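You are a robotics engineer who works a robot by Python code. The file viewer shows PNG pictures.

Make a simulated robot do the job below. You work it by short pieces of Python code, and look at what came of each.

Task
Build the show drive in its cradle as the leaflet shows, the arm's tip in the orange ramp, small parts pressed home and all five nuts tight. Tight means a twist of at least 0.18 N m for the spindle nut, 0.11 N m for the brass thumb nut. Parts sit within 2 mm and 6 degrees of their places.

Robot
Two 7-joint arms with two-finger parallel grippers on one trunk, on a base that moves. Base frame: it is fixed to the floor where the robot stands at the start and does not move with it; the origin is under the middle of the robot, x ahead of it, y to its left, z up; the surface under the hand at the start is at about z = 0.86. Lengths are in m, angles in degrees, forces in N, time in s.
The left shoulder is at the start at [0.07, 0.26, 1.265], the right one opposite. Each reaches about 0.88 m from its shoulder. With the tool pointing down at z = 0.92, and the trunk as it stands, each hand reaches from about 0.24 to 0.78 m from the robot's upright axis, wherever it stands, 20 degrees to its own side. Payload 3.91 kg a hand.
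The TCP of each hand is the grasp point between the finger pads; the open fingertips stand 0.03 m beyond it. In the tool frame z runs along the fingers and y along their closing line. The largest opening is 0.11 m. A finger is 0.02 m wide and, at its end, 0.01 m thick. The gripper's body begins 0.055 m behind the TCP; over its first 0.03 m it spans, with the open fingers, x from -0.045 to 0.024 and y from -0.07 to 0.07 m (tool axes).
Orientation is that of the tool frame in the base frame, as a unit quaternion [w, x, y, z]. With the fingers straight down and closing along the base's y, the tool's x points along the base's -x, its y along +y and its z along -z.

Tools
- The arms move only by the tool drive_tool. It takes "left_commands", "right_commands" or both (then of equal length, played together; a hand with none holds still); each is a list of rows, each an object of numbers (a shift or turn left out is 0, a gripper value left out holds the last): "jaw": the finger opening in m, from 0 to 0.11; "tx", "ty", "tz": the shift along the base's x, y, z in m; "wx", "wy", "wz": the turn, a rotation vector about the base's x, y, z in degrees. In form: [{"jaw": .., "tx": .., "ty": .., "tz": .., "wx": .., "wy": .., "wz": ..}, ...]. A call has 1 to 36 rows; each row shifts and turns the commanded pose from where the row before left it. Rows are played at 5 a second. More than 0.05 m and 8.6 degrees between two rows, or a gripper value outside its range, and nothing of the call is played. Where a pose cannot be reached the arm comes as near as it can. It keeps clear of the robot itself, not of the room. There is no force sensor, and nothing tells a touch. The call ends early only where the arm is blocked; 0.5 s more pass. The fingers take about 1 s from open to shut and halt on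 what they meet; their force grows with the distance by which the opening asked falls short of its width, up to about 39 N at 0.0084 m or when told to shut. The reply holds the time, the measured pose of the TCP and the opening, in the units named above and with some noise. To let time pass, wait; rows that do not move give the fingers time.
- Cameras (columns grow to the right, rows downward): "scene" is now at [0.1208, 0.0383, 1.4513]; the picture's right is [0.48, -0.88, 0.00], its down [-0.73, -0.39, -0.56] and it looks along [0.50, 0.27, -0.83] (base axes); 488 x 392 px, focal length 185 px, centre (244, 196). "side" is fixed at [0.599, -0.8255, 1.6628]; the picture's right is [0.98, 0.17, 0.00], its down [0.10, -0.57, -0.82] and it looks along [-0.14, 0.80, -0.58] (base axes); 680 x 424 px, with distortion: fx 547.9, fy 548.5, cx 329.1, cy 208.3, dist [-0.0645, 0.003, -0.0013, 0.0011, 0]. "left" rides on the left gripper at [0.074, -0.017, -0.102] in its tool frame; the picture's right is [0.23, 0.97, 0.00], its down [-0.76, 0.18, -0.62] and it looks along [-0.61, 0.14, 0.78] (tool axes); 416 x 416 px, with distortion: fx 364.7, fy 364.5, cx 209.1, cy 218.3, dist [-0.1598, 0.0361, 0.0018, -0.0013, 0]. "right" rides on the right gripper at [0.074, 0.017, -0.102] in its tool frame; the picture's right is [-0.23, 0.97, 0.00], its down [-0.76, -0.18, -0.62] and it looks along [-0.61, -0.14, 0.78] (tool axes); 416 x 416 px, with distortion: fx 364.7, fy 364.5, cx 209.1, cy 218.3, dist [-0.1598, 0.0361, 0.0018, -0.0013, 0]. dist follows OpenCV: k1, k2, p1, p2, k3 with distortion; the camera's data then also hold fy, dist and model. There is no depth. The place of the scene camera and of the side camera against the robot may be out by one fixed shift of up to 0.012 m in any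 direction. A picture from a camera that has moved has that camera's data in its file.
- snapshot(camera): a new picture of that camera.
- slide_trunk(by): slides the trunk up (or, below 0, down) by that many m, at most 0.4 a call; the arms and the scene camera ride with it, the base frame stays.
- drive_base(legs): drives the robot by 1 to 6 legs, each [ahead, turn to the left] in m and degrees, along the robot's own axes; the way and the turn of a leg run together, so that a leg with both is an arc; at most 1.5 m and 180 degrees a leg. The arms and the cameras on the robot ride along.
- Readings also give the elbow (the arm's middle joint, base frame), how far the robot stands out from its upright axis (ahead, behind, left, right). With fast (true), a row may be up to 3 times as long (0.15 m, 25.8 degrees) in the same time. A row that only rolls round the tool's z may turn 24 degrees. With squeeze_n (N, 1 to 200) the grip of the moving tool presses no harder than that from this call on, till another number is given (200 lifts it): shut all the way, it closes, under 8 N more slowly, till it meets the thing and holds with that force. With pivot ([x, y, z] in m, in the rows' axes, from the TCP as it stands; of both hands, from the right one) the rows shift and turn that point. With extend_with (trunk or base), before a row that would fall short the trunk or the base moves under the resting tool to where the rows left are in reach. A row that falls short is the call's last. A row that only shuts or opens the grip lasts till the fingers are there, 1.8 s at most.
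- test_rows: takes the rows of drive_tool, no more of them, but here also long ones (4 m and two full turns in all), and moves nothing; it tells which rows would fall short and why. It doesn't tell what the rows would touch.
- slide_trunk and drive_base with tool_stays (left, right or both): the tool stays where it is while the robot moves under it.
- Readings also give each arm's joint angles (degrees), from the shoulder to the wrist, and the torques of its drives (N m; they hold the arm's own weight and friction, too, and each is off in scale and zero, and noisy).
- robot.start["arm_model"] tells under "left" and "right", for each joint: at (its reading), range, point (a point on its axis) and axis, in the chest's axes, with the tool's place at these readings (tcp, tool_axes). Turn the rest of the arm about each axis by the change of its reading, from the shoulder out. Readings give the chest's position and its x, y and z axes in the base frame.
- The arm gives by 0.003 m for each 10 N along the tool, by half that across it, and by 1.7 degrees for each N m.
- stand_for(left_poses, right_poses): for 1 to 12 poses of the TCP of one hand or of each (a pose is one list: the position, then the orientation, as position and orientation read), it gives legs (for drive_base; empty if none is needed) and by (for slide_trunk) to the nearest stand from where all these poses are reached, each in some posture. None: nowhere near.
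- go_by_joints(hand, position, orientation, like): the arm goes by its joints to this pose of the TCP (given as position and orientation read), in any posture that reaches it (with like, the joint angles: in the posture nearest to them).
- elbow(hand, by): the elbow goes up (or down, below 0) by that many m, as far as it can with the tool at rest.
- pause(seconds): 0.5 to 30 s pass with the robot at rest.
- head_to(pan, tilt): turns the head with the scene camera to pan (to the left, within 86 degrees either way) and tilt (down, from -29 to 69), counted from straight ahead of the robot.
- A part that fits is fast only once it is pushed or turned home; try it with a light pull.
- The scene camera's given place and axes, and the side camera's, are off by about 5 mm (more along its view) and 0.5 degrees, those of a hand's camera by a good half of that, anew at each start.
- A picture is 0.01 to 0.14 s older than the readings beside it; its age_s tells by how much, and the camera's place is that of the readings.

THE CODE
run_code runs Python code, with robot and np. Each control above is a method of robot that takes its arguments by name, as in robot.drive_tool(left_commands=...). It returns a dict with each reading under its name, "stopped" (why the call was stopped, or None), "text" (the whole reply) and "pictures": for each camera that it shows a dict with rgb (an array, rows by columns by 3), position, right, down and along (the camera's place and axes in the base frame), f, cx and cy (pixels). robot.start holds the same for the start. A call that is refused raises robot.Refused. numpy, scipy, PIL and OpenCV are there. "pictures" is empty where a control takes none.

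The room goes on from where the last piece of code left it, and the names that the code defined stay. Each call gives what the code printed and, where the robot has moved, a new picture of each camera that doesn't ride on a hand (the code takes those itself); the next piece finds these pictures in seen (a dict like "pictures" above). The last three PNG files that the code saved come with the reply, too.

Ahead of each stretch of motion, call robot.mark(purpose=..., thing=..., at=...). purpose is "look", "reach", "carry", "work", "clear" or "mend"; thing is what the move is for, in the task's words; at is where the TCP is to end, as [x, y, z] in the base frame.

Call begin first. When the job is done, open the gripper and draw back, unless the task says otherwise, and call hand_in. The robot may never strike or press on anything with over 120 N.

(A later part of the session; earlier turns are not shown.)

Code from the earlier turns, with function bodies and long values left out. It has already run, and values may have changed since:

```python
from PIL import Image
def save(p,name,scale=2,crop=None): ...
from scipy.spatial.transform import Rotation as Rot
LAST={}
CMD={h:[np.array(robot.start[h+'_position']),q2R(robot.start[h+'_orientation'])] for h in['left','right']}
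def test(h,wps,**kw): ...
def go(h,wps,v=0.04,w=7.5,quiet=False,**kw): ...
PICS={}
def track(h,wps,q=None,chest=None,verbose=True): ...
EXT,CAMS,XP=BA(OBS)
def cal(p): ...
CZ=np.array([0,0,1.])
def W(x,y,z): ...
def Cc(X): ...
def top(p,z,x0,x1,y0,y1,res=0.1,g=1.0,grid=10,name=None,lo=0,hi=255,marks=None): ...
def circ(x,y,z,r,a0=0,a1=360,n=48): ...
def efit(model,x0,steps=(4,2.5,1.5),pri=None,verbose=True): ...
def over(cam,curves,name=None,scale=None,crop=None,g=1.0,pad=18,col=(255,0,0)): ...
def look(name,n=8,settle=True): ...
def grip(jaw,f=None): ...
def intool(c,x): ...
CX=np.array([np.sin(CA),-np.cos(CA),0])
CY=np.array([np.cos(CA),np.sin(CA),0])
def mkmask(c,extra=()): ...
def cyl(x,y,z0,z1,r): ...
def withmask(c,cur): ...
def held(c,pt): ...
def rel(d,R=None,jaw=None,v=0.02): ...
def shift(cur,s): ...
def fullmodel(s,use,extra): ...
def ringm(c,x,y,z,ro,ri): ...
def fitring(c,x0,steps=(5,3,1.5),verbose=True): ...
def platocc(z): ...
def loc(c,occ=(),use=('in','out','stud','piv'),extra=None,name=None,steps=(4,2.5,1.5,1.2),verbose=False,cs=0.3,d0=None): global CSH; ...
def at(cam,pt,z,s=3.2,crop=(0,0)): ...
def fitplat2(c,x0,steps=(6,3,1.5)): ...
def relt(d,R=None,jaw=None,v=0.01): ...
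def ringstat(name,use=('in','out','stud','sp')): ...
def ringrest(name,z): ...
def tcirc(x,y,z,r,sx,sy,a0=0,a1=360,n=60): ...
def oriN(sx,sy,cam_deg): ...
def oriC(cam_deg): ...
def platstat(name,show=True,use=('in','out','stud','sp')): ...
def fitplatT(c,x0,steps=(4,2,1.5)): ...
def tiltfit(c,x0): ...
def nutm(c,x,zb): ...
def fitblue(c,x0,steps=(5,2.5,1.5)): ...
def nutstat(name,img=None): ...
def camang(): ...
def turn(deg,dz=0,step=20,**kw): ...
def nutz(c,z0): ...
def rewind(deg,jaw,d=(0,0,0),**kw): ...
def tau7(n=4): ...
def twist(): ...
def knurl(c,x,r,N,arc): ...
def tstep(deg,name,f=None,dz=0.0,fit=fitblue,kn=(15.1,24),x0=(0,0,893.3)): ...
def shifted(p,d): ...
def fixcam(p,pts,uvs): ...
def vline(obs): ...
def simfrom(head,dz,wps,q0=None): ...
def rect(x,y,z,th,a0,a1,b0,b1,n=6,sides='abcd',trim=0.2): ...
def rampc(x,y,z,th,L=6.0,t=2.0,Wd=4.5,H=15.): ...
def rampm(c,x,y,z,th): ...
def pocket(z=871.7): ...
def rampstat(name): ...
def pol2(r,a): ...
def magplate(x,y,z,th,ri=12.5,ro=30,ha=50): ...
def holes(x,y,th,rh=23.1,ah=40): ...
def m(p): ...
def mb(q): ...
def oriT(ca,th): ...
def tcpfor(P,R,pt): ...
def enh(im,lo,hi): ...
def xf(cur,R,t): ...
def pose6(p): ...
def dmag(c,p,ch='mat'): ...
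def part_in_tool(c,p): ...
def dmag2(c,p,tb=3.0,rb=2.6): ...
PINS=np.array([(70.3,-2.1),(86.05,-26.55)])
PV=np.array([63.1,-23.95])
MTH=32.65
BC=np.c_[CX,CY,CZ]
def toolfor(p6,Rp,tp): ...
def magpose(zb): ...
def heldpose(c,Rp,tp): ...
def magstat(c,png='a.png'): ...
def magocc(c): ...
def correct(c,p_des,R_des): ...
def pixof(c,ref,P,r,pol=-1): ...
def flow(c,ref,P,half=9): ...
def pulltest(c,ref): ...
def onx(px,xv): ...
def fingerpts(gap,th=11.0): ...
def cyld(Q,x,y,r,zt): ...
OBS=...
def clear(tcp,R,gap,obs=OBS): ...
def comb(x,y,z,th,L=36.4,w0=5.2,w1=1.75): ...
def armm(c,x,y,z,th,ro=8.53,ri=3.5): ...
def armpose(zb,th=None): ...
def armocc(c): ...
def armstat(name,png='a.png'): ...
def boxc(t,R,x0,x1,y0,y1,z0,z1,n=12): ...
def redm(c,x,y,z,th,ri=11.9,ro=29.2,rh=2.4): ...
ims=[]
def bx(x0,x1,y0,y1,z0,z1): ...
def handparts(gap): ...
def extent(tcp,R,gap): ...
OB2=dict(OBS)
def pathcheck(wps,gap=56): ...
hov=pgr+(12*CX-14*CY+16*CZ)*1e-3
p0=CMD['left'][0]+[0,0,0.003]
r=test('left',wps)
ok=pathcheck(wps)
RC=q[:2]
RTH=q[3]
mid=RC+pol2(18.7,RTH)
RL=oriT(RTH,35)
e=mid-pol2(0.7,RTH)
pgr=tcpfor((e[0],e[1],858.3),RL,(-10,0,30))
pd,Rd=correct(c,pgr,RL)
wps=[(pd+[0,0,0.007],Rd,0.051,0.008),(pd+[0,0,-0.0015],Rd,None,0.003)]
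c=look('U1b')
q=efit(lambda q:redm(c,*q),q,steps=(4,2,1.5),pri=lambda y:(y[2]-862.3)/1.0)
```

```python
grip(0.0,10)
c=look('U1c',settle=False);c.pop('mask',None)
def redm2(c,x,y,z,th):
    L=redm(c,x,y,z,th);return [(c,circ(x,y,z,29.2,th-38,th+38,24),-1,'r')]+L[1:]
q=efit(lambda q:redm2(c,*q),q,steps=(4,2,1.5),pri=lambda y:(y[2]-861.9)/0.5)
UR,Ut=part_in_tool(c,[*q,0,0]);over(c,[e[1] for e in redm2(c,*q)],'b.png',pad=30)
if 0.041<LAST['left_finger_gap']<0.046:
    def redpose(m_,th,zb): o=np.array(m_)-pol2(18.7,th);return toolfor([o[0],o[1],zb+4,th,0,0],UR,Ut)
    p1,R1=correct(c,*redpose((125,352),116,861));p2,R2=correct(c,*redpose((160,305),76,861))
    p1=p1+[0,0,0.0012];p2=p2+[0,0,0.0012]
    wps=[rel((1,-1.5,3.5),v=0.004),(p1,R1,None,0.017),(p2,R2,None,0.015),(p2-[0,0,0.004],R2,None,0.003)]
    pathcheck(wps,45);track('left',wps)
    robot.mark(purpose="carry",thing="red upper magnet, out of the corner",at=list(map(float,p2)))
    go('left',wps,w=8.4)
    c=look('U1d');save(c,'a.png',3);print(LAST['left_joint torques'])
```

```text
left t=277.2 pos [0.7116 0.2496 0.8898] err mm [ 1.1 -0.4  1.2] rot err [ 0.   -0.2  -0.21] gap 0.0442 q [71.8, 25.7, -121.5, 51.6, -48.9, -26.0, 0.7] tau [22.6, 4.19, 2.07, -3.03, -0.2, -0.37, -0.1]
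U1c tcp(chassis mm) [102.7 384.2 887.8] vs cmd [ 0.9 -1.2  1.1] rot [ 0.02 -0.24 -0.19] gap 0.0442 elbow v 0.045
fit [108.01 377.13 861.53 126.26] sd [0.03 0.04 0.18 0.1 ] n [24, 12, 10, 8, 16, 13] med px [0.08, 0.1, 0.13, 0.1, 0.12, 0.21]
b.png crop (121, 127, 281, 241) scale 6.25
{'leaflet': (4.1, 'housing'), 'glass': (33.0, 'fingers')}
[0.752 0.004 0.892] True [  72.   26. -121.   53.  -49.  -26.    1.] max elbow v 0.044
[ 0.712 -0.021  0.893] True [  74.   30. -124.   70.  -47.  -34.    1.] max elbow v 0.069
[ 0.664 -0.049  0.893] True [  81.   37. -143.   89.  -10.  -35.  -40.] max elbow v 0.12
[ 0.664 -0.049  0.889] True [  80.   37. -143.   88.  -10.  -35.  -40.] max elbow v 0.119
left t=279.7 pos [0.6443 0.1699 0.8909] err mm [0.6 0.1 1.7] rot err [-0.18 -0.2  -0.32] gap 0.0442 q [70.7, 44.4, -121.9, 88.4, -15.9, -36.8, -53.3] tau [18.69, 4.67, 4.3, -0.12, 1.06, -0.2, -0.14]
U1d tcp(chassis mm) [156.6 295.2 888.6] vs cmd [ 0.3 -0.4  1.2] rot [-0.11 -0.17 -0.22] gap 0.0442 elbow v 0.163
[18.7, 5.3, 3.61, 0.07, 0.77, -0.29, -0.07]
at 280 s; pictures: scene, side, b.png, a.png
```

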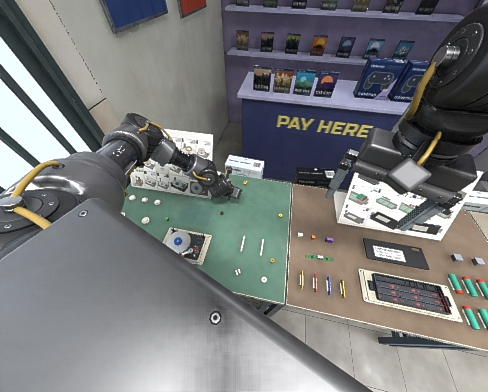

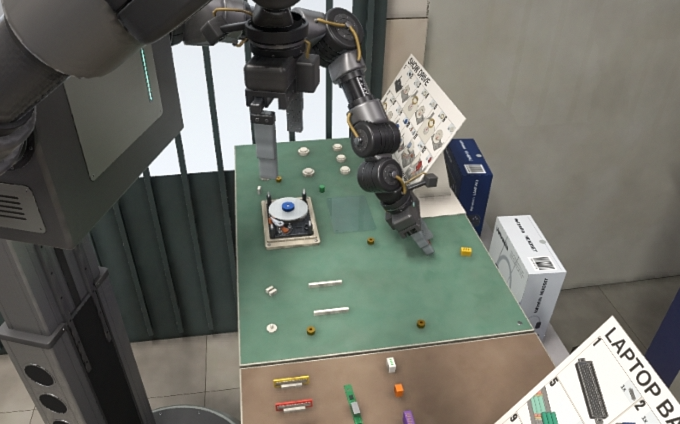

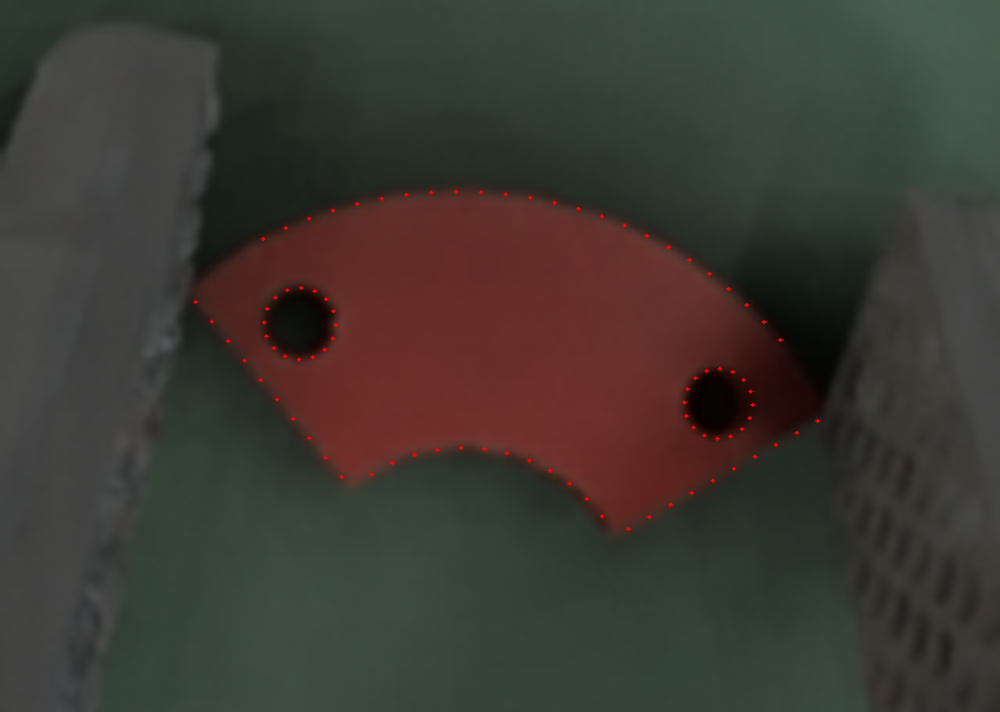

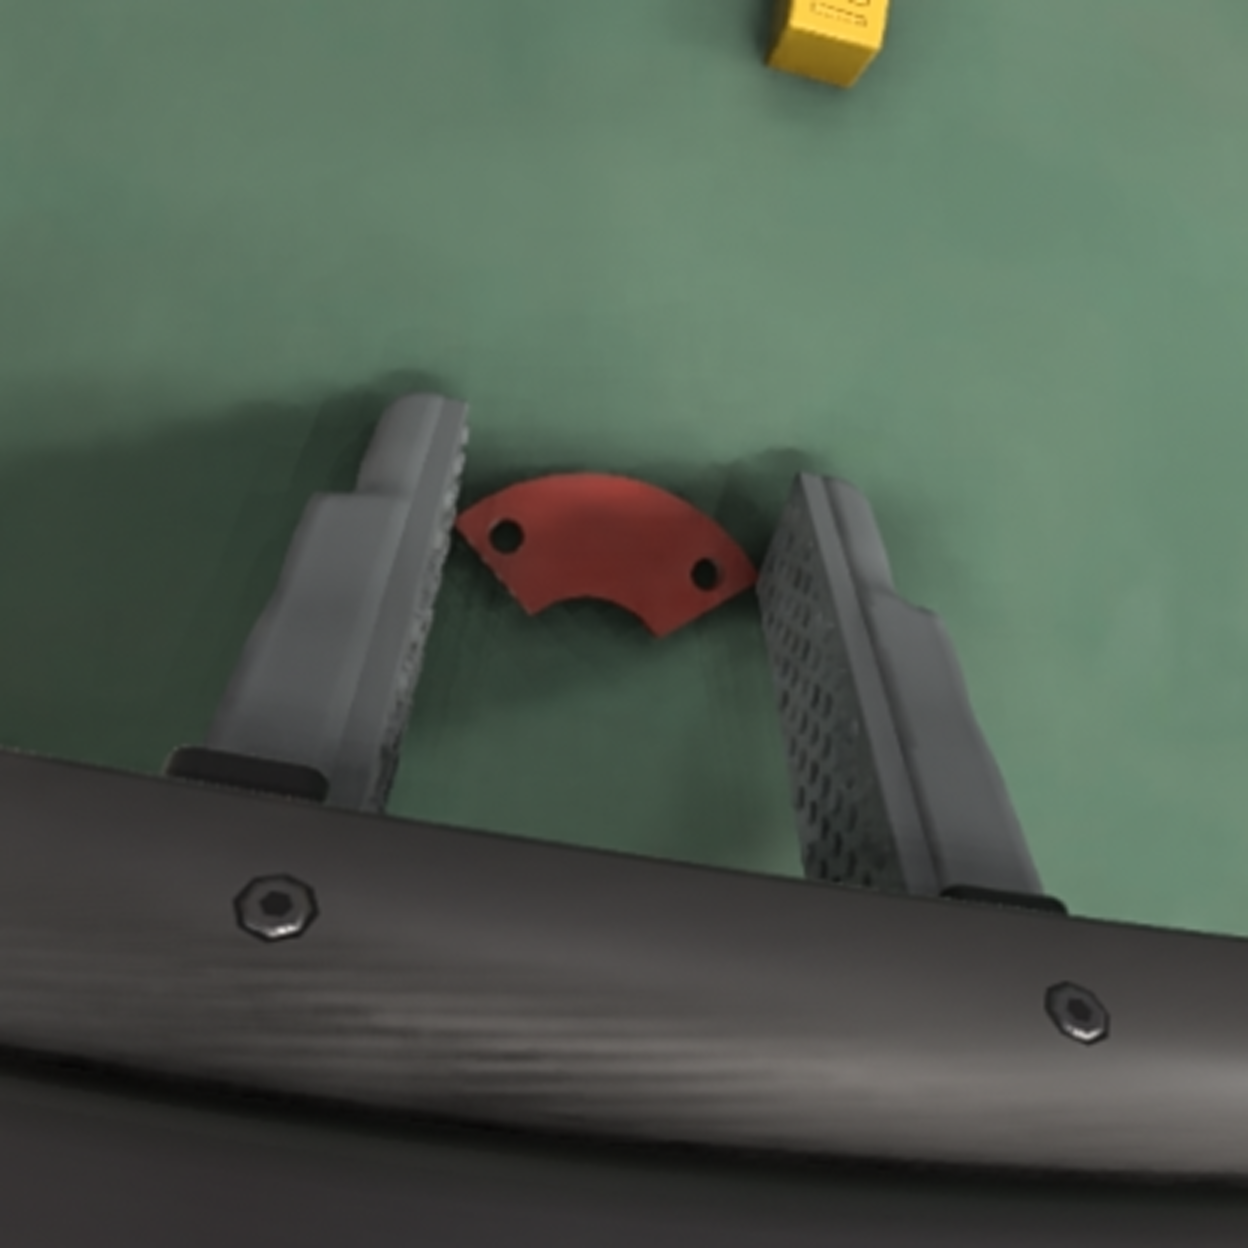

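```python
c=CAMS['U1d'];c.pop('mask',None);p=heldpose(c,UR,Ut)
q=efit(lambda q:redm2(c,*q),p[:4],steps=(3,1.5),pri=lambda y:(y[2]-862.0)/0.5)
SK=11.0;XB=-7.5
def redgrasp(q,ztip):
    ca=q[3]+SK;cB=q[:2]+pol2(29.2,q[3]-50.2);m_=q[:2]+pol2(18.7,q[3]);xb=(cB-m_)@pol2(1,ca);t_=m_-pol2(XB-xb,ca);return W(t_[0],t_[1],ztip+30),oriC(ca)
pd,Rd=correct(c,*redgrasp(q,860.8));pd=pd+[0,0,0.0012]
wps=[rel((0,0,5),jaw=0.053,v=0.005),(pd+[0,0,0.001],Rd,None,0.02)]
pathcheck(wps,53);track('left',wps)
robot.mark(purpose="reach",thing="red upper magnet",at=list(map(float,redgrasp(q,858.3)[0])))
grip(0.053,200)
go('left',wps,w=6)
c=look('U1e');mkmask(c);save(c,'a.png',3)
q=efit(lambda q:redm(c,*q),q,steps=(5,2,1.5),pri=lambda y:(y[2]-862.0)/1.0)
for s in(1,-1): cn=q[:2]+pol2(29.2,q[3]+s*50.2);print('corner top',intool(c,[*cn,q[2]]))
```

```text
fit [154.43 286.56 862.23  76.14] sd [0.05 0.02 0.19 0.1 ] n [24, 12, 10, 10, 16, 12] med px [0.09, 0.11, 0.15, 0.1, 0.2, 0.28]
{'leaflet': (29.2, 'housing'), 'glass': (45.9, 'camera')}
[ 0.664 -0.049  0.894] True [  71.   44. -122.   89.  -17.  -37.  -53.] max elbow v 0.165
[ 0.677 -0.052  0.894] True [  75.   29. -116.   54.  -55.    7.  -41.] max elbow v 0.154
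left t=281.0 pos [0.6432 0.1691 0.8904] err mm [-0.5 -0.7  1.2] rot err [-0.1  -0.3  -0.18] gap 0.053 q [70.6, 44.4, -122.0, 88.4, -15.8, -36.9, -53.3] tau [18.55, 4.22, 4.13, 0.38, 0.95, 0.01, -0.13]
left t=283.2 pos [0.657  0.1715 0.894 ] err mm [0.5 0.  0.4] rot err [-0.29 -0.23 -0.23] gap 0.0533 q [74.7, 29.4, -115.7, 55.3, -54.8, 6.7, -41.7] tau [25.14, 3.19, 3.15, -1.54, 0.11, -0.13, -0.05]
U1e tcp(chassis mm) [159.1 308.2 892.1] vs cmd [ 0.7 -0.3  0.3] rot [-0.27 -0.23 -0.3 ] gap 0.0533 elbow v 0.064
fit [154.71 286.33 862.31  76.07] sd [0.04 0.09 0.16 0.09] n [30, 12, 10, 10, 16, 16] med px [0.1, 0.15, 0.1, 0.1, 0.2, 0.15]
corner top [  0.48 -21.81  29.77]
corner top [-7.99 22.25 29.85]
at 284 s; pictures: scene, side, a.png
```

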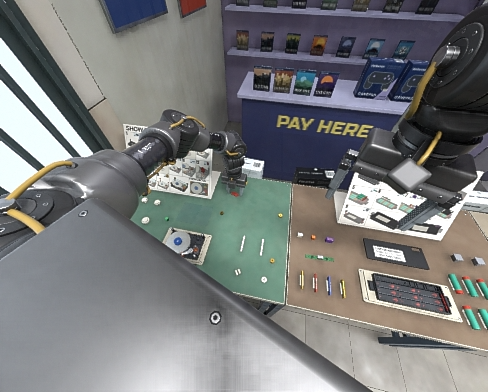

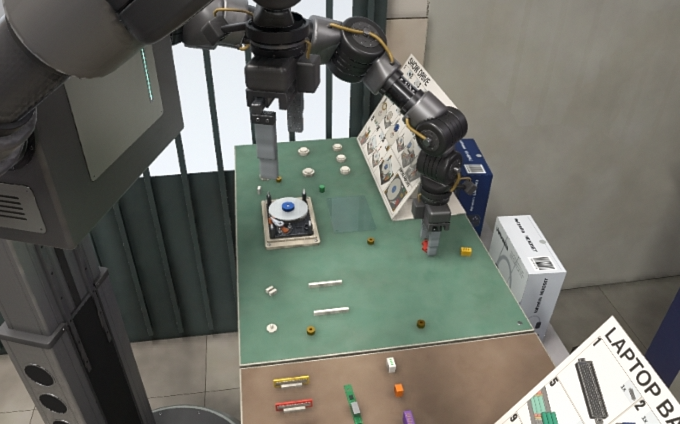

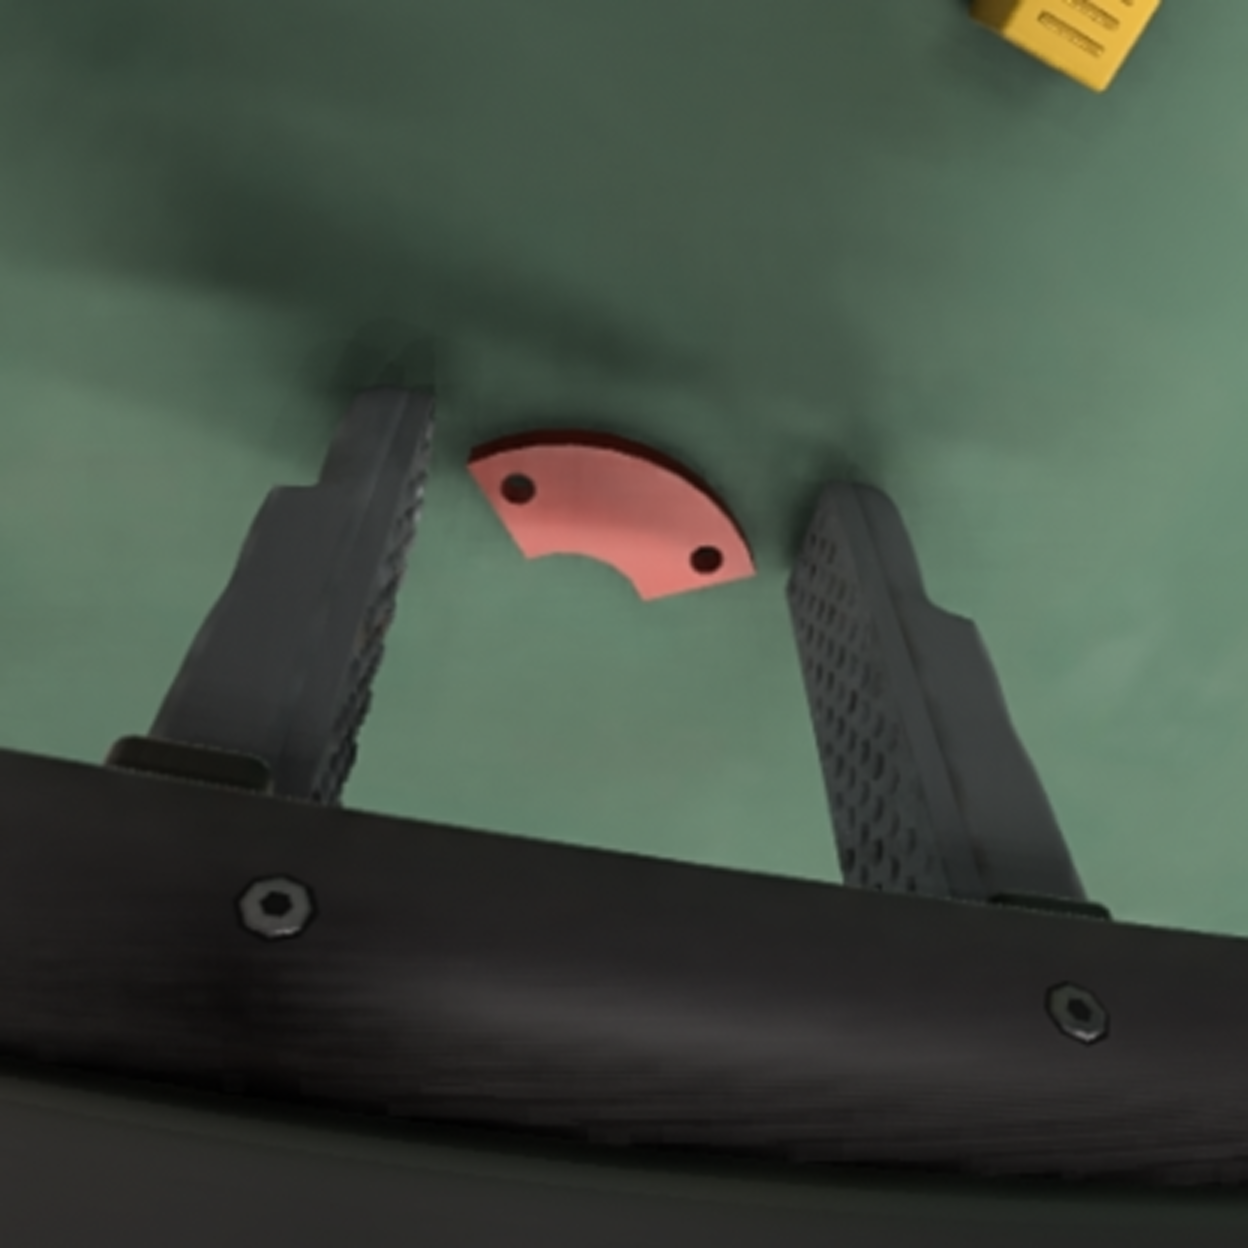

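```python
go('left',[relt((-0.4,0.2,4.9),jaw=0.049,v=0.0025)],quiet=True)
grip(0.0,20)
c=look('U1f',settle=False);c.pop('mask',None)
def redm3(c,x,y,z,th):
    L=redm(c,x,y,z,th);return [(c,circ(x,y,z,29.2,th-40,th+40,24),-1,'r')]+L[1:]
q=efit(lambda q:redm3(c,*q),q,steps=(5,2,1.5),pri=lambda y:(y[2]-862.2)/0.5)
for s in(1,-1): cn=q[:2]+pol2(29.2,q[3]+s*50.2);print('corner top',intool(c,[*cn,q[2]]))
UR,Ut=part_in_tool(c,[*q,0,0]);over(c,[e[1] for e in redm3(c,*q)],'b.png',pad=30)
def redpose(zb): return toolfor([PV[0],PV[1],zb+4,MTH,0,0],UR,Ut)
print(clear(*redpose(881.3),44,OB2),clear(*redpose(881.3),47,OB2))
```

```text
left t=285.3 pos [0.6565 0.1712 0.8904] err mm [0.3 0.  1.7] rot err [-0.29 -0.23 -0.35] gap 0.0428 q [74.3, 29.2, -115.7, 55.1, -54.5, 6.5, -41.7] tau [23.8, 3.13, 3.14, -1.9, 0.11, -0.09, -0.11]
U1f tcp(chassis mm) [158.7 306.9 888.7] vs cmd [-0.3 -0.1  1.9] rot [-0.26 -0.2  -0.3 ] gap 0.0428 elbow v 0.063
fit [154.   285.69 862.62  75.75] sd [0.04 0.1  0.16 0.1 ] n [24, 12, 10, 10, 16, 16] med px [0.09, 0.15, 0.11, 0.1, 0.12, 0.2]
corner top [  1.23 -22.01  26.1 ]
corner top [-7.48 22.   26.16]
b.png crop (124, 120, 279, 232) scale 6.452
{'platter': 3.1, 'pinA': 5.7, 'pinB': 6.0, 'bossA': 3.5, 'bossB': 3.8, 'post': 1.5, 'stud': 4.2, 'post2': 29.1, 'stud2': 31.8, 'ramp': 38.1, 'hub': 13.0} {'platter': 2.2, 'pinA': 7.2, 'pinB': 7.5, 'bossA': 5.0, 'bossB': 5.3, 'post': 1.5, 'stud': 4.2, 'post2': 29.1, 'stud2': 31.8, 'ramp': 38.5, 'hub': 14.3}
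at 285 s; pictures: scene, side, b.png
```

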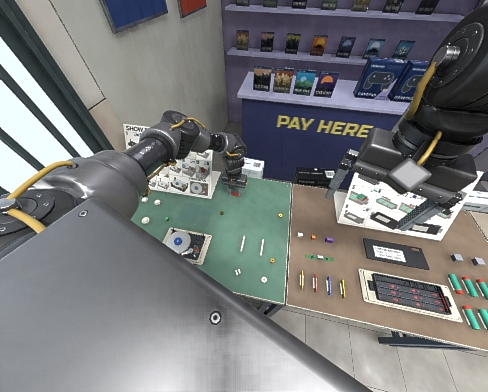

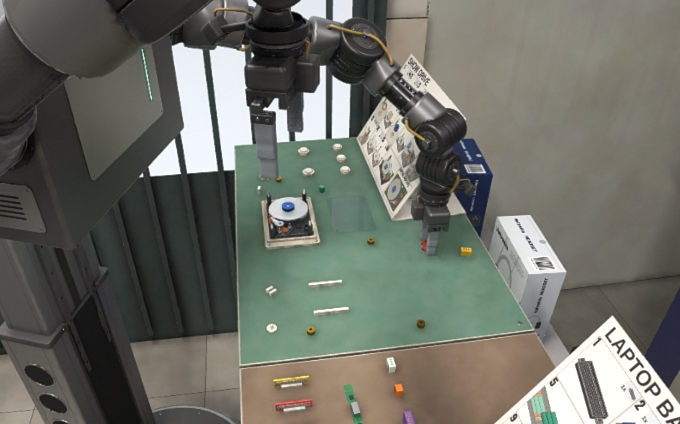

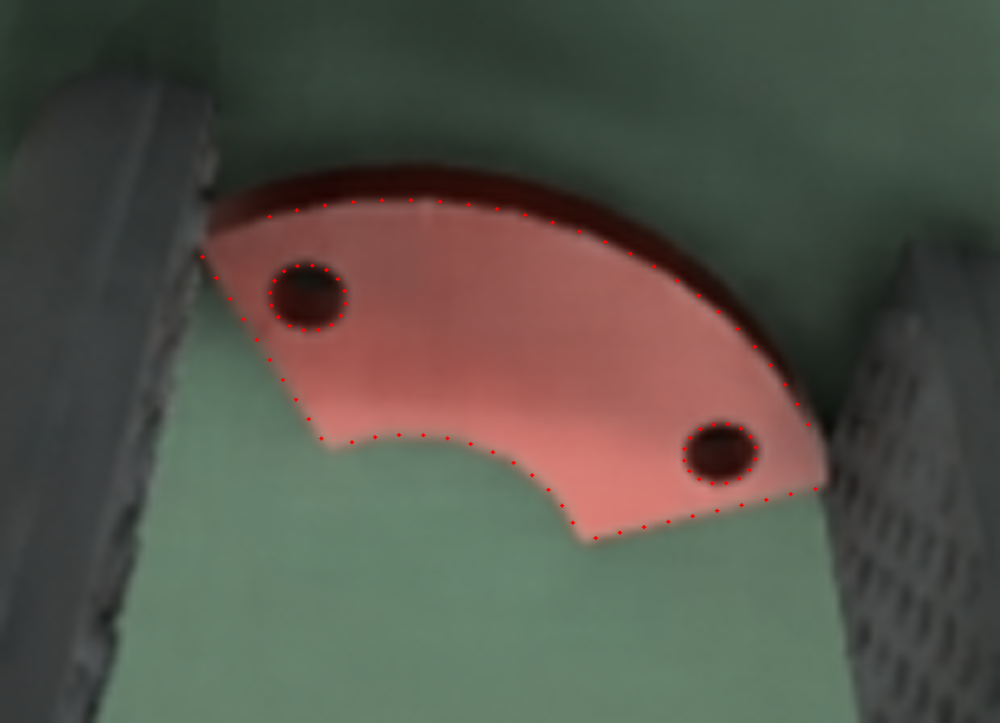

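```python
ph,Rh=redpose(913)
wps=[rel((0,-3,12),v=0.007),(W(150,250,935),None,None,0.035),(W(115,60,952),Rh,None,0.045),(W(92,0,950),Rh,None,0.03),(ph,Rh,None,0.015)]
pathcheck(wps,44);track('left',wps);r=test('left',wps)
def redocc(c):
    R,t=pose6(heldpose(c,UR,Ut));return np.vstack([circ(0,0,z,r,-52,52,9)[0] for z in(-4,0) for r in(11,30)])@R.T+t
def redstat(name,png='a.png',use=('in','out','stud','piv'),lpng=None):
    c=look(name);c=loc(c,[cyl(0,0,873,885.4,47.5),redocc(c)],use=use,name=lpng);cc=dict(c);cc.pop('mask');CAMS[name]=c
    p=heldpose(c,UR,Ut);q=efit(lambda q:redm3(cc,q[0],q[1],p[2],q[2]),p[[0,1,3]],steps=(2,1.2),verbose=False)
    h=holes(q[0],q[1],q[2],23.05,39.1);print('  holes-pins',[(h[i]-PINS[i]).round(2) for i in(0,1)],'bottom z %.2f'%(p[2]-4),'slip',(q-p[[0,1,3]]).round(2),'tilt',p[4:].round(2),'tau',LAST['left_joint torques'])
    over(c,[e[1] for e in redm3(cc,p[0],p[1],p[2],p[3])]+[circ(x_,y_,891.2,1.0,n=12) for x_,y_ in PINS]+[circ(*PV,891.1,1.7,n=12)],png,pad=35);return c,p
if 'every row' in r['text']:
    robot.mark(purpose="carry",thing="red upper magnet",at=list(map(float,redpose(881.3)[0])))
    go('left',wps,w=8.4)
    c,p=redstat('U2a',lpng='b.png')
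```

```text
{'leaflet': (35.1, 'housing'), 'glass': (46.3, 'camera')}
[ 0.673 -0.052  0.901] True [  75.   30. -115.   57.  -56.    6.  -41.] max elbow v 0.068
[ 0.619 -0.042  0.937] True [  79.   39. -112.   81.  -60.   -4.  -31.] max elbow v 0.126
[ 0.429 -0.006  0.954] True [  79.   51. -120.  124.  -60.  -27.  -47.] max elbow v 0.197
[0.369 0.018 0.952] True [  75.   53. -123.  134.  -61.  -36.  -42.] max elbow v 0.212
[0.358 0.029 0.945] True [  73.   54. -124.  134.  -59.  -39.  -44.] max elbow v 0.223
every row is in reach
left t=288.7 pos [0.3298 0.1422 0.9458] err mm [ 0.8 -1.5  0.9] rot err [-0.29  0.01  0.11] gap 0.0427 q [72.8, 54.5, -123.3, 134.4, -58.7, -39.0, -44.3] tau [12.26, 4.89, 2.61, 3.36, 0.21, -0.11, -0.13]
U2a tcp(chassis mm) [ 82.3 -11.8 943.8] vs cmd [ 0.3 -1.2  0.7] rot [-0.25  0.03  0.05] gap 0.0427 elbow v 0.223
  located tcp [ 83.66 -12.19 942.66] tilt/yaw [  0.29   0.12 133.78] d [ 1.33 -0.43 -1.12  0.01  0.03 -0.12] cradle [-0.1   0.61 -0.06]
b.png crop (0, 0, 416, 300) scale 3
  holes-pins [array([ 2.78, -0.53]), array([ 2.63, -0.61])] bottom z 912.49 slip [ 0.03  0.02 -0.12] tilt [-0.13 -0.21] tau [13.0, 4.44, 2.56, 3.16, 0.1, -0.05, -0.08]
a.png crop (119, 103, 284, 237) scale 6.061
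at 289 s; pictures: scene, side, b.png, a.png
```

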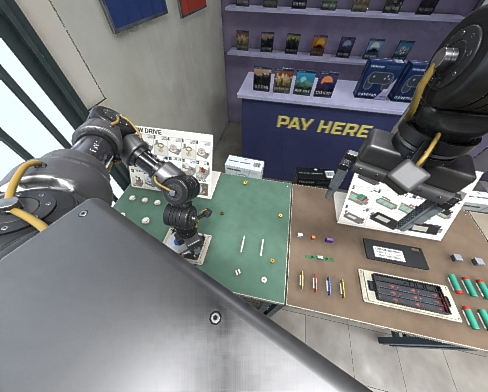

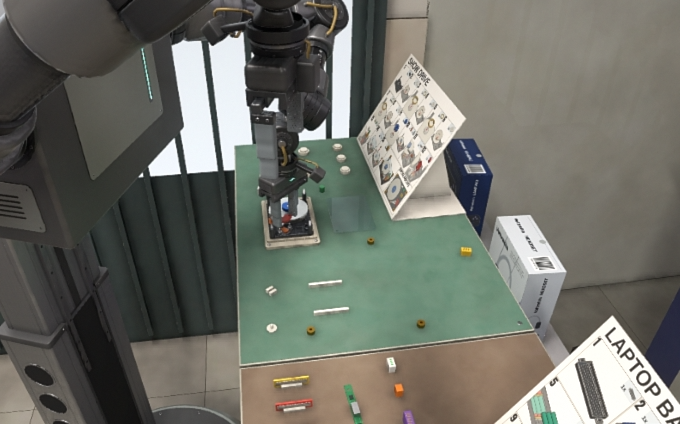

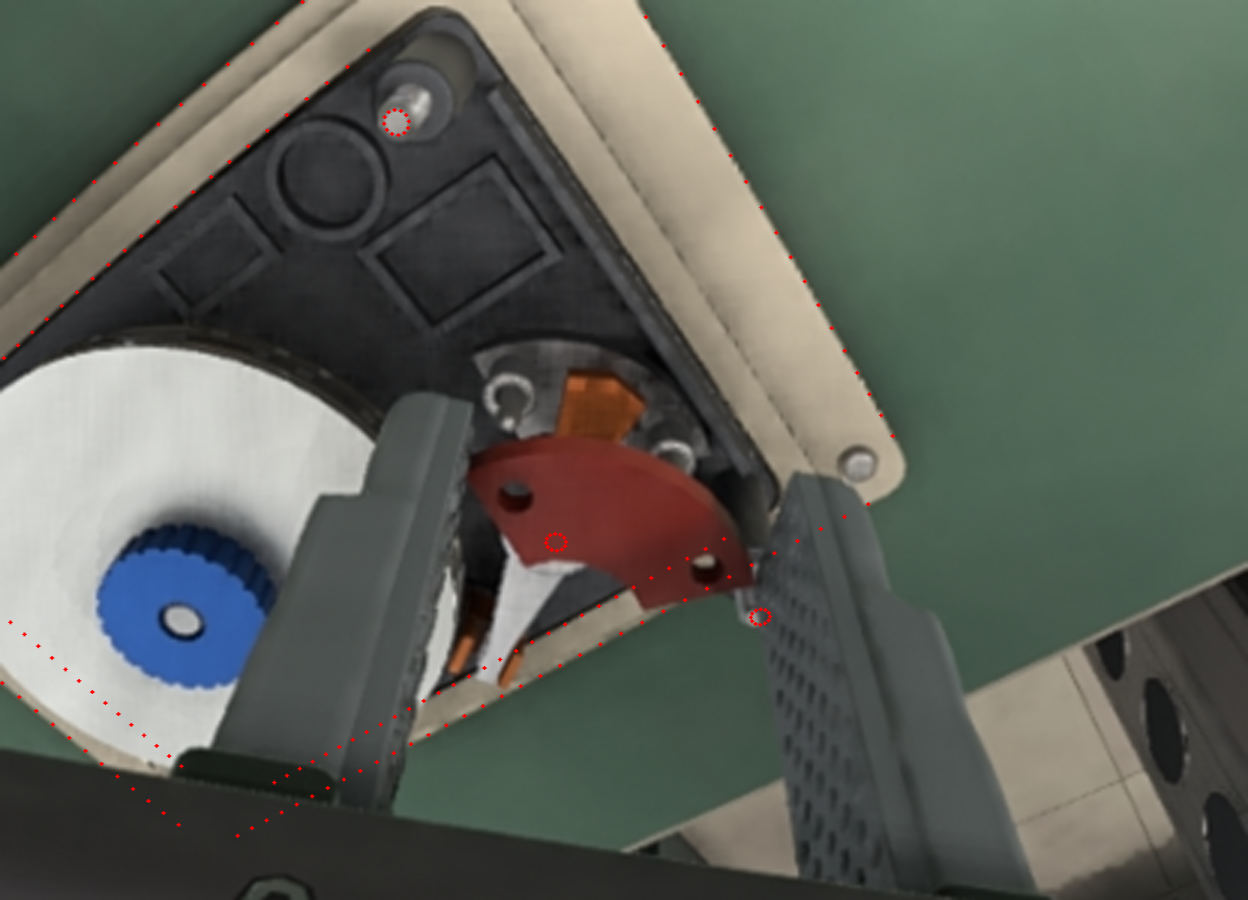

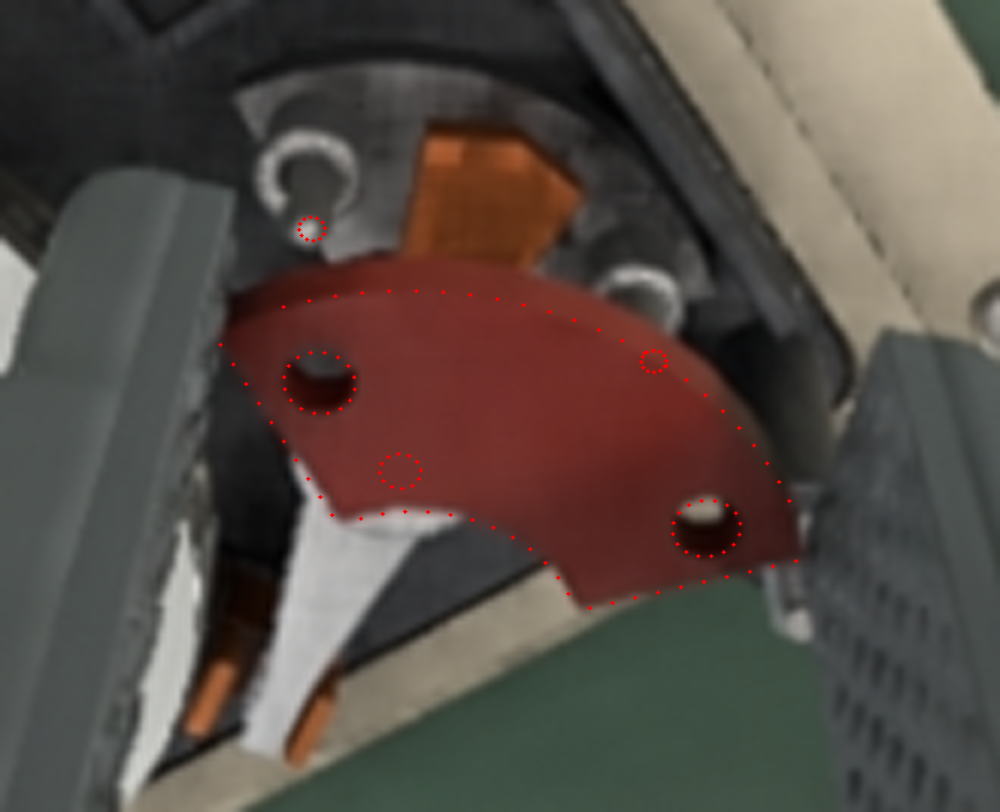

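```python
def redstat(name,png='a.png',use=('in','out','stud','piv'),lpng=None,c=None):
    c=look(name) if c is None else c
    occ=[cyl(0,0,873,885.4,47.5),redocc(c)];c=loc(c,occ,use=use,name=lpng,cs=0.5);cc=dict(c);cc.pop('mask');CAMS[name]=c
    sp=efit(lambda x:[(cc,circ(x[0],x[1],892.8,x[2],n=24),-1,'r')],[0,0,3.0],steps=(3,1.5),verbose=False)
    p=heldpose(c,UR,Ut);q=efit(lambda q:redm3(cc,q[0],q[1],p[2],q[2])[2:],p[[0,1,3]],steps=(2,1.2),verbose=False)
    h=holes(q[0],q[1],q[2],23.05,39.1);print('  spindle',sp.round(2),'holes-pins',[(h[i]-PINS[i]).round(2) for i in(0,1)],'bottom z %.2f'%(p[2]-4),'slip',(q-p[[0,1,3]]).round(2),'tilt',p[4:].round(2),'tau',LAST['left_joint torques'])
    over(c,[e[1] for e in redm3(cc,p[0],p[1],p[2],p[3])]+[circ(x_,y_,891.2,1.0,n=12) for x_,y_ in PINS]+[circ(*PV,891.1,1.7,n=12)],png,pad=35);return c,p
c,p=redstat('U2a',c=cal(PICS['U2a']))
pd,Rd=correct(c,*redpose(893.7))
go('left',[(pd+[0,0,0.017],Rd,None,0.003),(pd,Rd,None,0.005)])
c,p=redstat('U2b',lpng='b.png')
```

```text
located tcp [ 83.67 -12.19 942.69] tilt/yaw [  0.29   0.14 133.78] d [ 1.34 -0.43 -1.09  0.    0.02 -0.11] cradle [-0.08  0.61 -0.04]
  spindle [-0.83  0.61  3.08] holes-pins [array([ 2.82, -0.45]), array([ 2.65, -0.55])] bottom z 912.51 slip [ 0.03  0.1  -0.18] tilt [-0.12 -0.23] tau [13.0, 4.44, 2.56, 3.16, 0.1, -0.05, -0.08]
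a.png crop (119, 103, 284, 237) scale 6.061
left t=290.6 pos [0.3303 0.1459 0.9267] err mm [ 1.6 -0.4  0.6] rot err [-0.54  0.05  0.05] gap 0.0427 q [71.0, 54.9, -124.5, 131.2, -54.4, -39.5, -49.3] tau [12.09, 5.16, 2.58, 3.3, 0.18, 0.05, -0.12]
U2b tcp(chassis mm) [ 79.1 -10.3 924.7] vs cmd [ 1.  -0.3  0.5] rot [-0.52  0.08 -0.04] gap 0.0427 elbow v 0.225
  located tcp [ 79.56 -10.63 924.17] tilt/yaw [  0.28   0.17 133.86] d [ 0.51 -0.32 -0.57 -0.01 -0.03 -0.  ] cradle [-0.12  0.52  0.05]
b.png crop (0, 0, 416, 300) scale 3
  spindle [-0.75  0.49  3.06] holes-pins [array([-1.31,  1.08]), array([-1.48,  0.98])] bottom z 893.98 slip [-0.01  0.09 -0.26] tilt [-0.1  -0.26] tau [12.64, 5.24, 2.4, 3.29, 0.06, -0.03, -0.05]
a.png crop (119, 115, 284, 238) scale 6.061
at 291 s; pictures: scene, side, b.png, a.png
```

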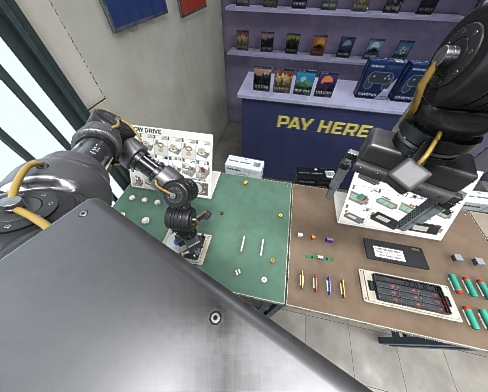

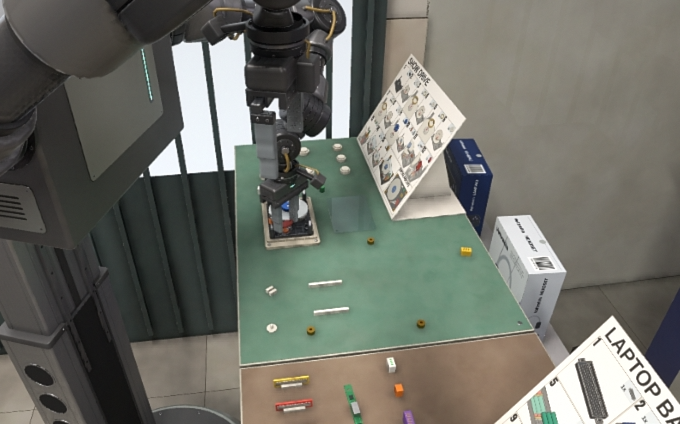

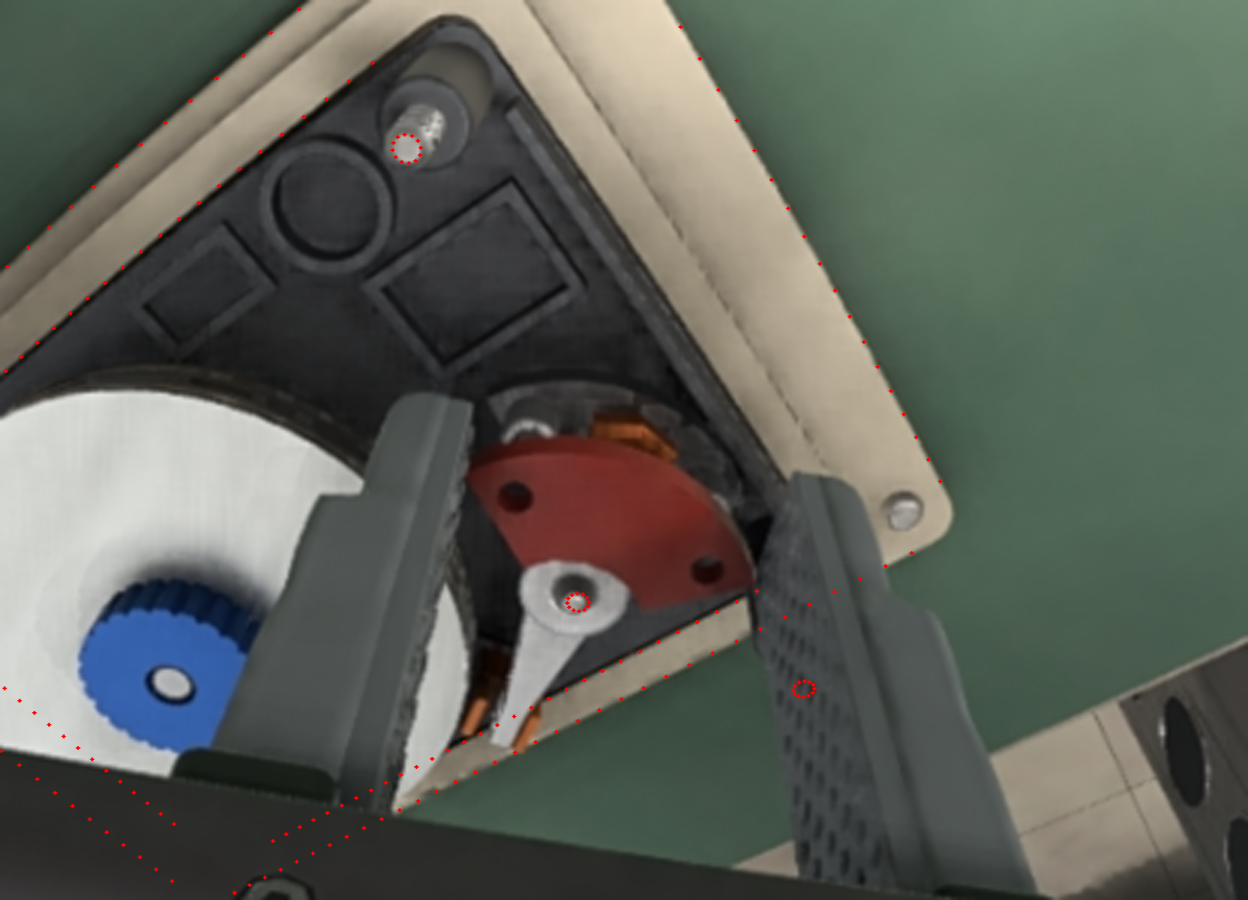

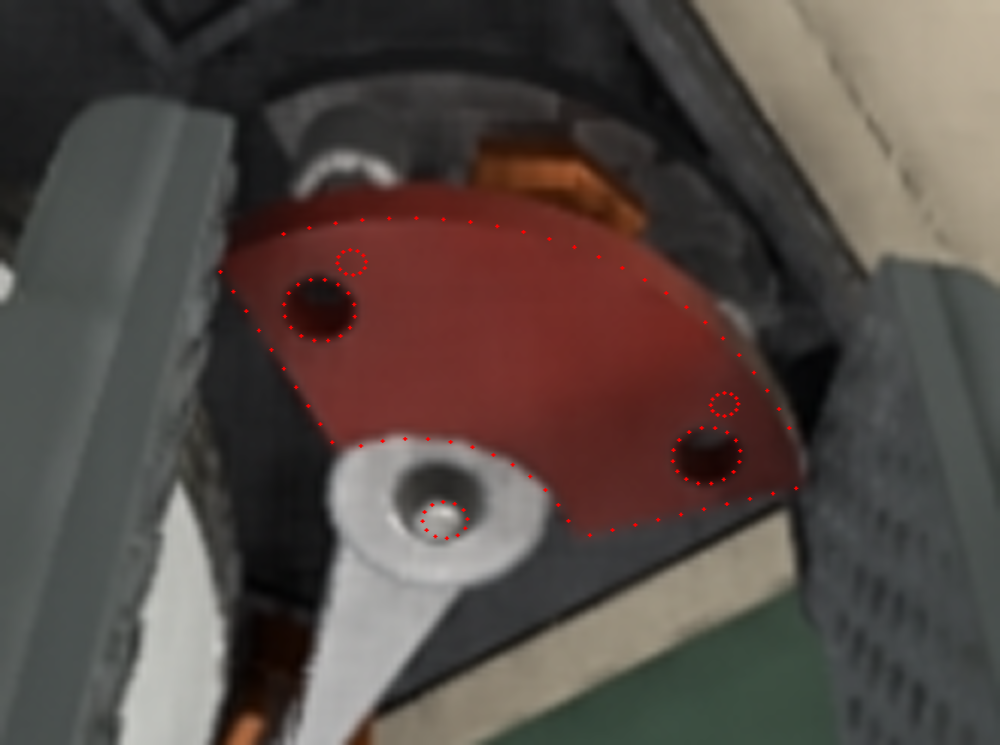

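```python
go('left',[rel((0.5,-0.35,-0.8),v=0.002)],quiet=True)
c,p=redstat('U2c')
```

```text
U2c tcp(chassis mm) [ 79.8 -11.4 923.1] vs cmd [ 0.3 -0.7 -0.4] rot [-0.51  0.08 -0.05] gap 0.0427 elbow v 0.227
  located tcp [ 81.03 -11.36 923.  ] tilt/yaw [  0.3    0.16 134.34] d [ 1.21  0.04 -0.09 -0.02 -0.    0.48] cradle [ 0.23 -0.04  0.5 ]
  spindle [-0.46 -0.29  3.07] holes-pins [array([0.07, 0.25]), array([0.11, 0.28])] bottom z 892.82 slip [-0.02  0.08 -0.25] tilt [-0.12 -0.25] tau [12.37, 4.97, 2.52, 3.23, 0.12, -0.02, -0.07]
a.png crop (119, 115, 284, 240) scale 6.061
at 292 s; pictures: scene, side, a.png
```

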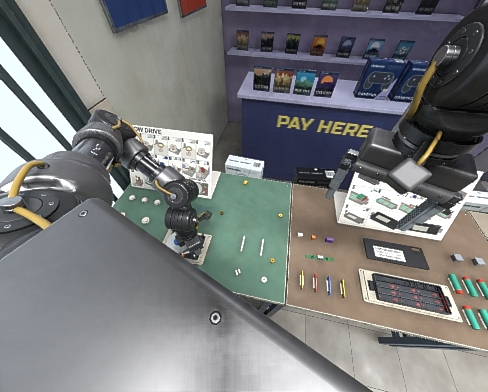

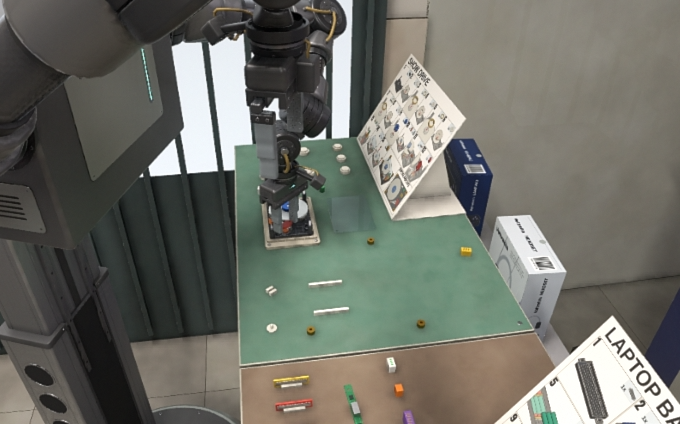

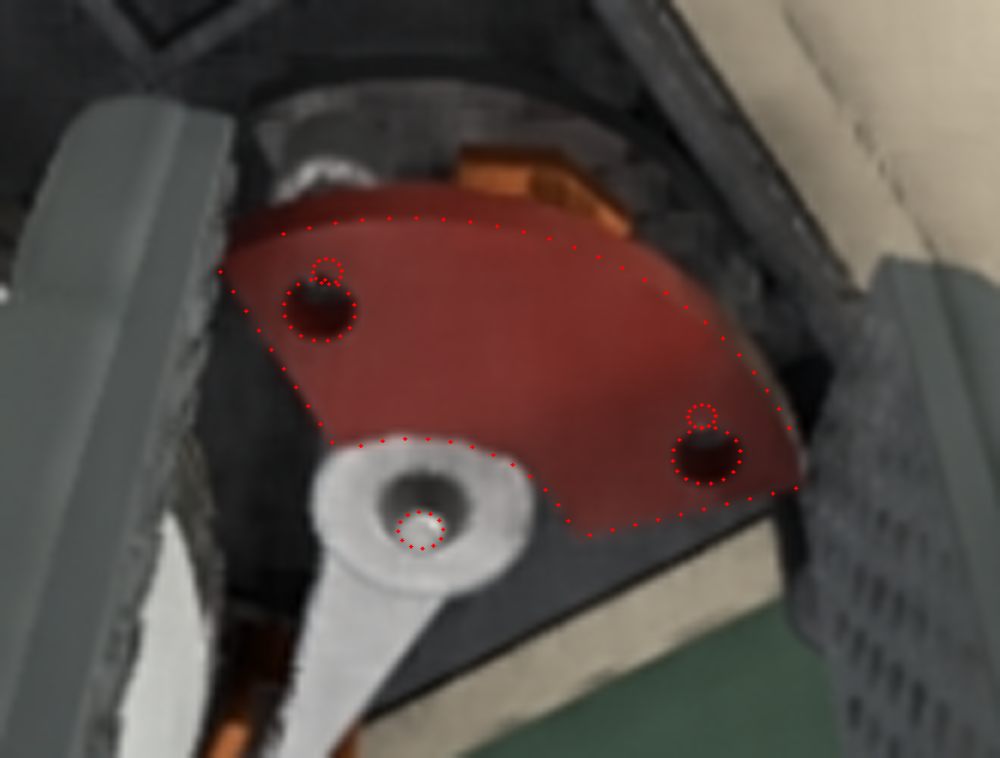

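```python
go('left',[rel((0,0,-5.5),v=0.002)],quiet=True)
c,p=redstat('U2d')
```

```text
U2d tcp(chassis mm) [ 79.5 -11.  919. ] vs cmd [ 0.6 -0.3  1. ] rot [-0.5   0.06 -0.06] gap 0.0427 elbow v 0.228
  located tcp [ 80.62 -11.48 917.95] tilt/yaw [  0.27   0.17 134.36] d [ 1.12 -0.49 -1.07 -0.02 -0.01  0.51] cradle [ 0.34 -0.12  0.55]
  spindle [-0.41 -0.45  3.06] holes-pins [array([-0.35,  0.16]), array([-0.23,  0.25])] bottom z 887.76 slip [ 0.04  0.07 -0.08] tilt [-0.09 -0.25] tau [12.92, 5.29, 2.63, 3.17, 0.13, -0.18, -0.07]
a.png crop (119, 115, 284, 246) scale 6.061
at 294 s; pictures: scene, side, a.png
```

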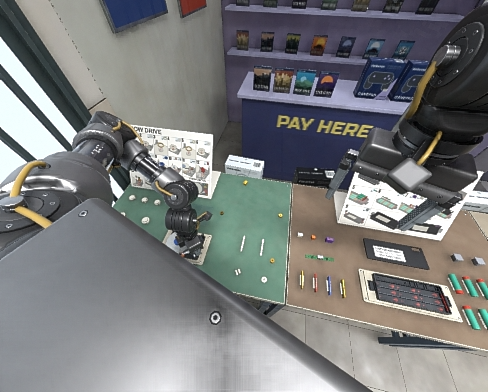

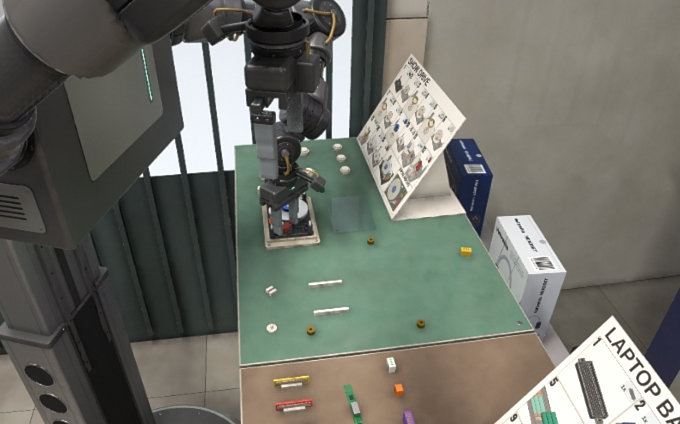

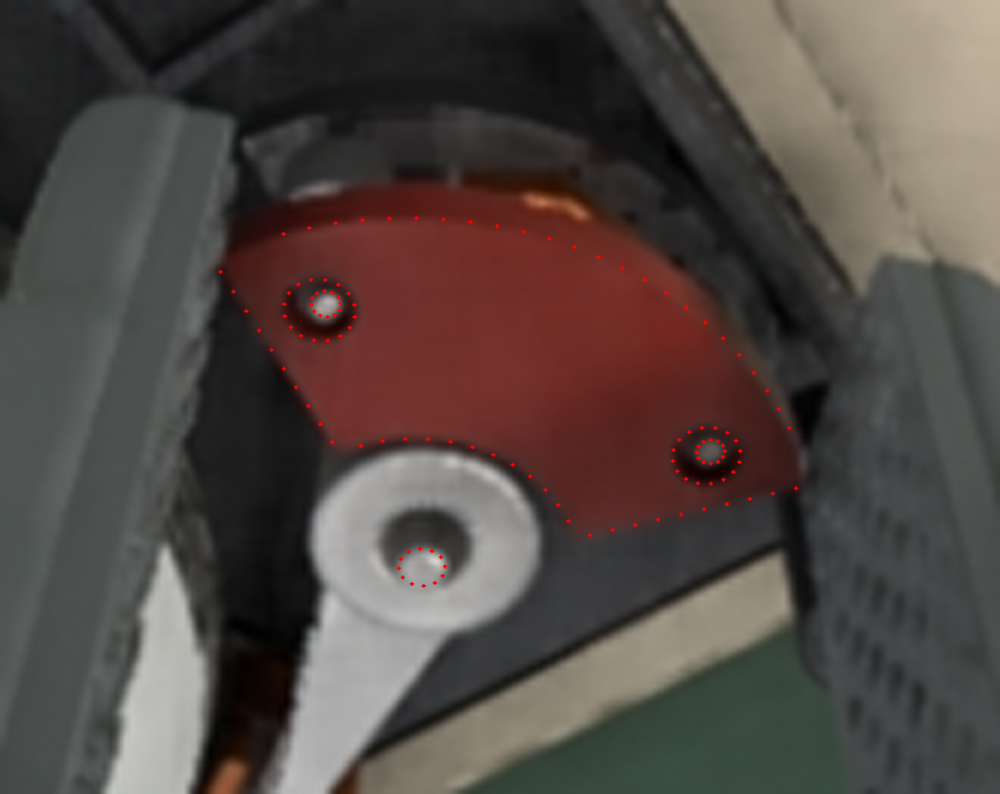

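```python
robot.mark(purpose="work",thing="red upper magnet",at=list(map(float,redpose(881.3)[0])))
go('left',[rel((0,0,-10.0),v=0.003)])
c,p=redstat('U2e',png='b.png')
```

```text
left t=294.8 pos [0.3289 0.145  0.9116] err mm [ 0.4 -0.7  1.8] rot err [-0.43  0.03  0.16] gap 0.0426 q [68.7, 54.5, -124.0, 129.0, -52.3, -40.2, -51.6] tau [10.63, 4.42, 1.29, 2.27, 0.17, 0.13, -0.13]
U2e tcp(chassis mm) [ 79.5 -12.  910.6] vs cmd [-0.3 -0.7  2.6] rot [-0.4  -0.01  0.1 ] gap 0.0424 elbow v 0.227
  located tcp [ 80.6  -11.96 910.86] tilt/yaw [  0.14   0.14 134.48] d [ 1.07  0.07  0.31 -0.01 -0.01  0.47] cradle [ 0.3  -0.17  0.48]
  spindle [-0.44 -0.33  3.06] holes-pins [array([-0.84, -0.67]), array([-1.34, -0.98])] bottom z 880.68 slip [-0.98 -0.1  -1.64] tilt [ 0.02 -0.17] tau [10.39, 4.5, 1.41, 2.86, 0.16, 0.16, -0.17]
b.png crop (119, 115, 284, 255) scale 6.061
at 295 s; pictures: scene, side, b.png
```

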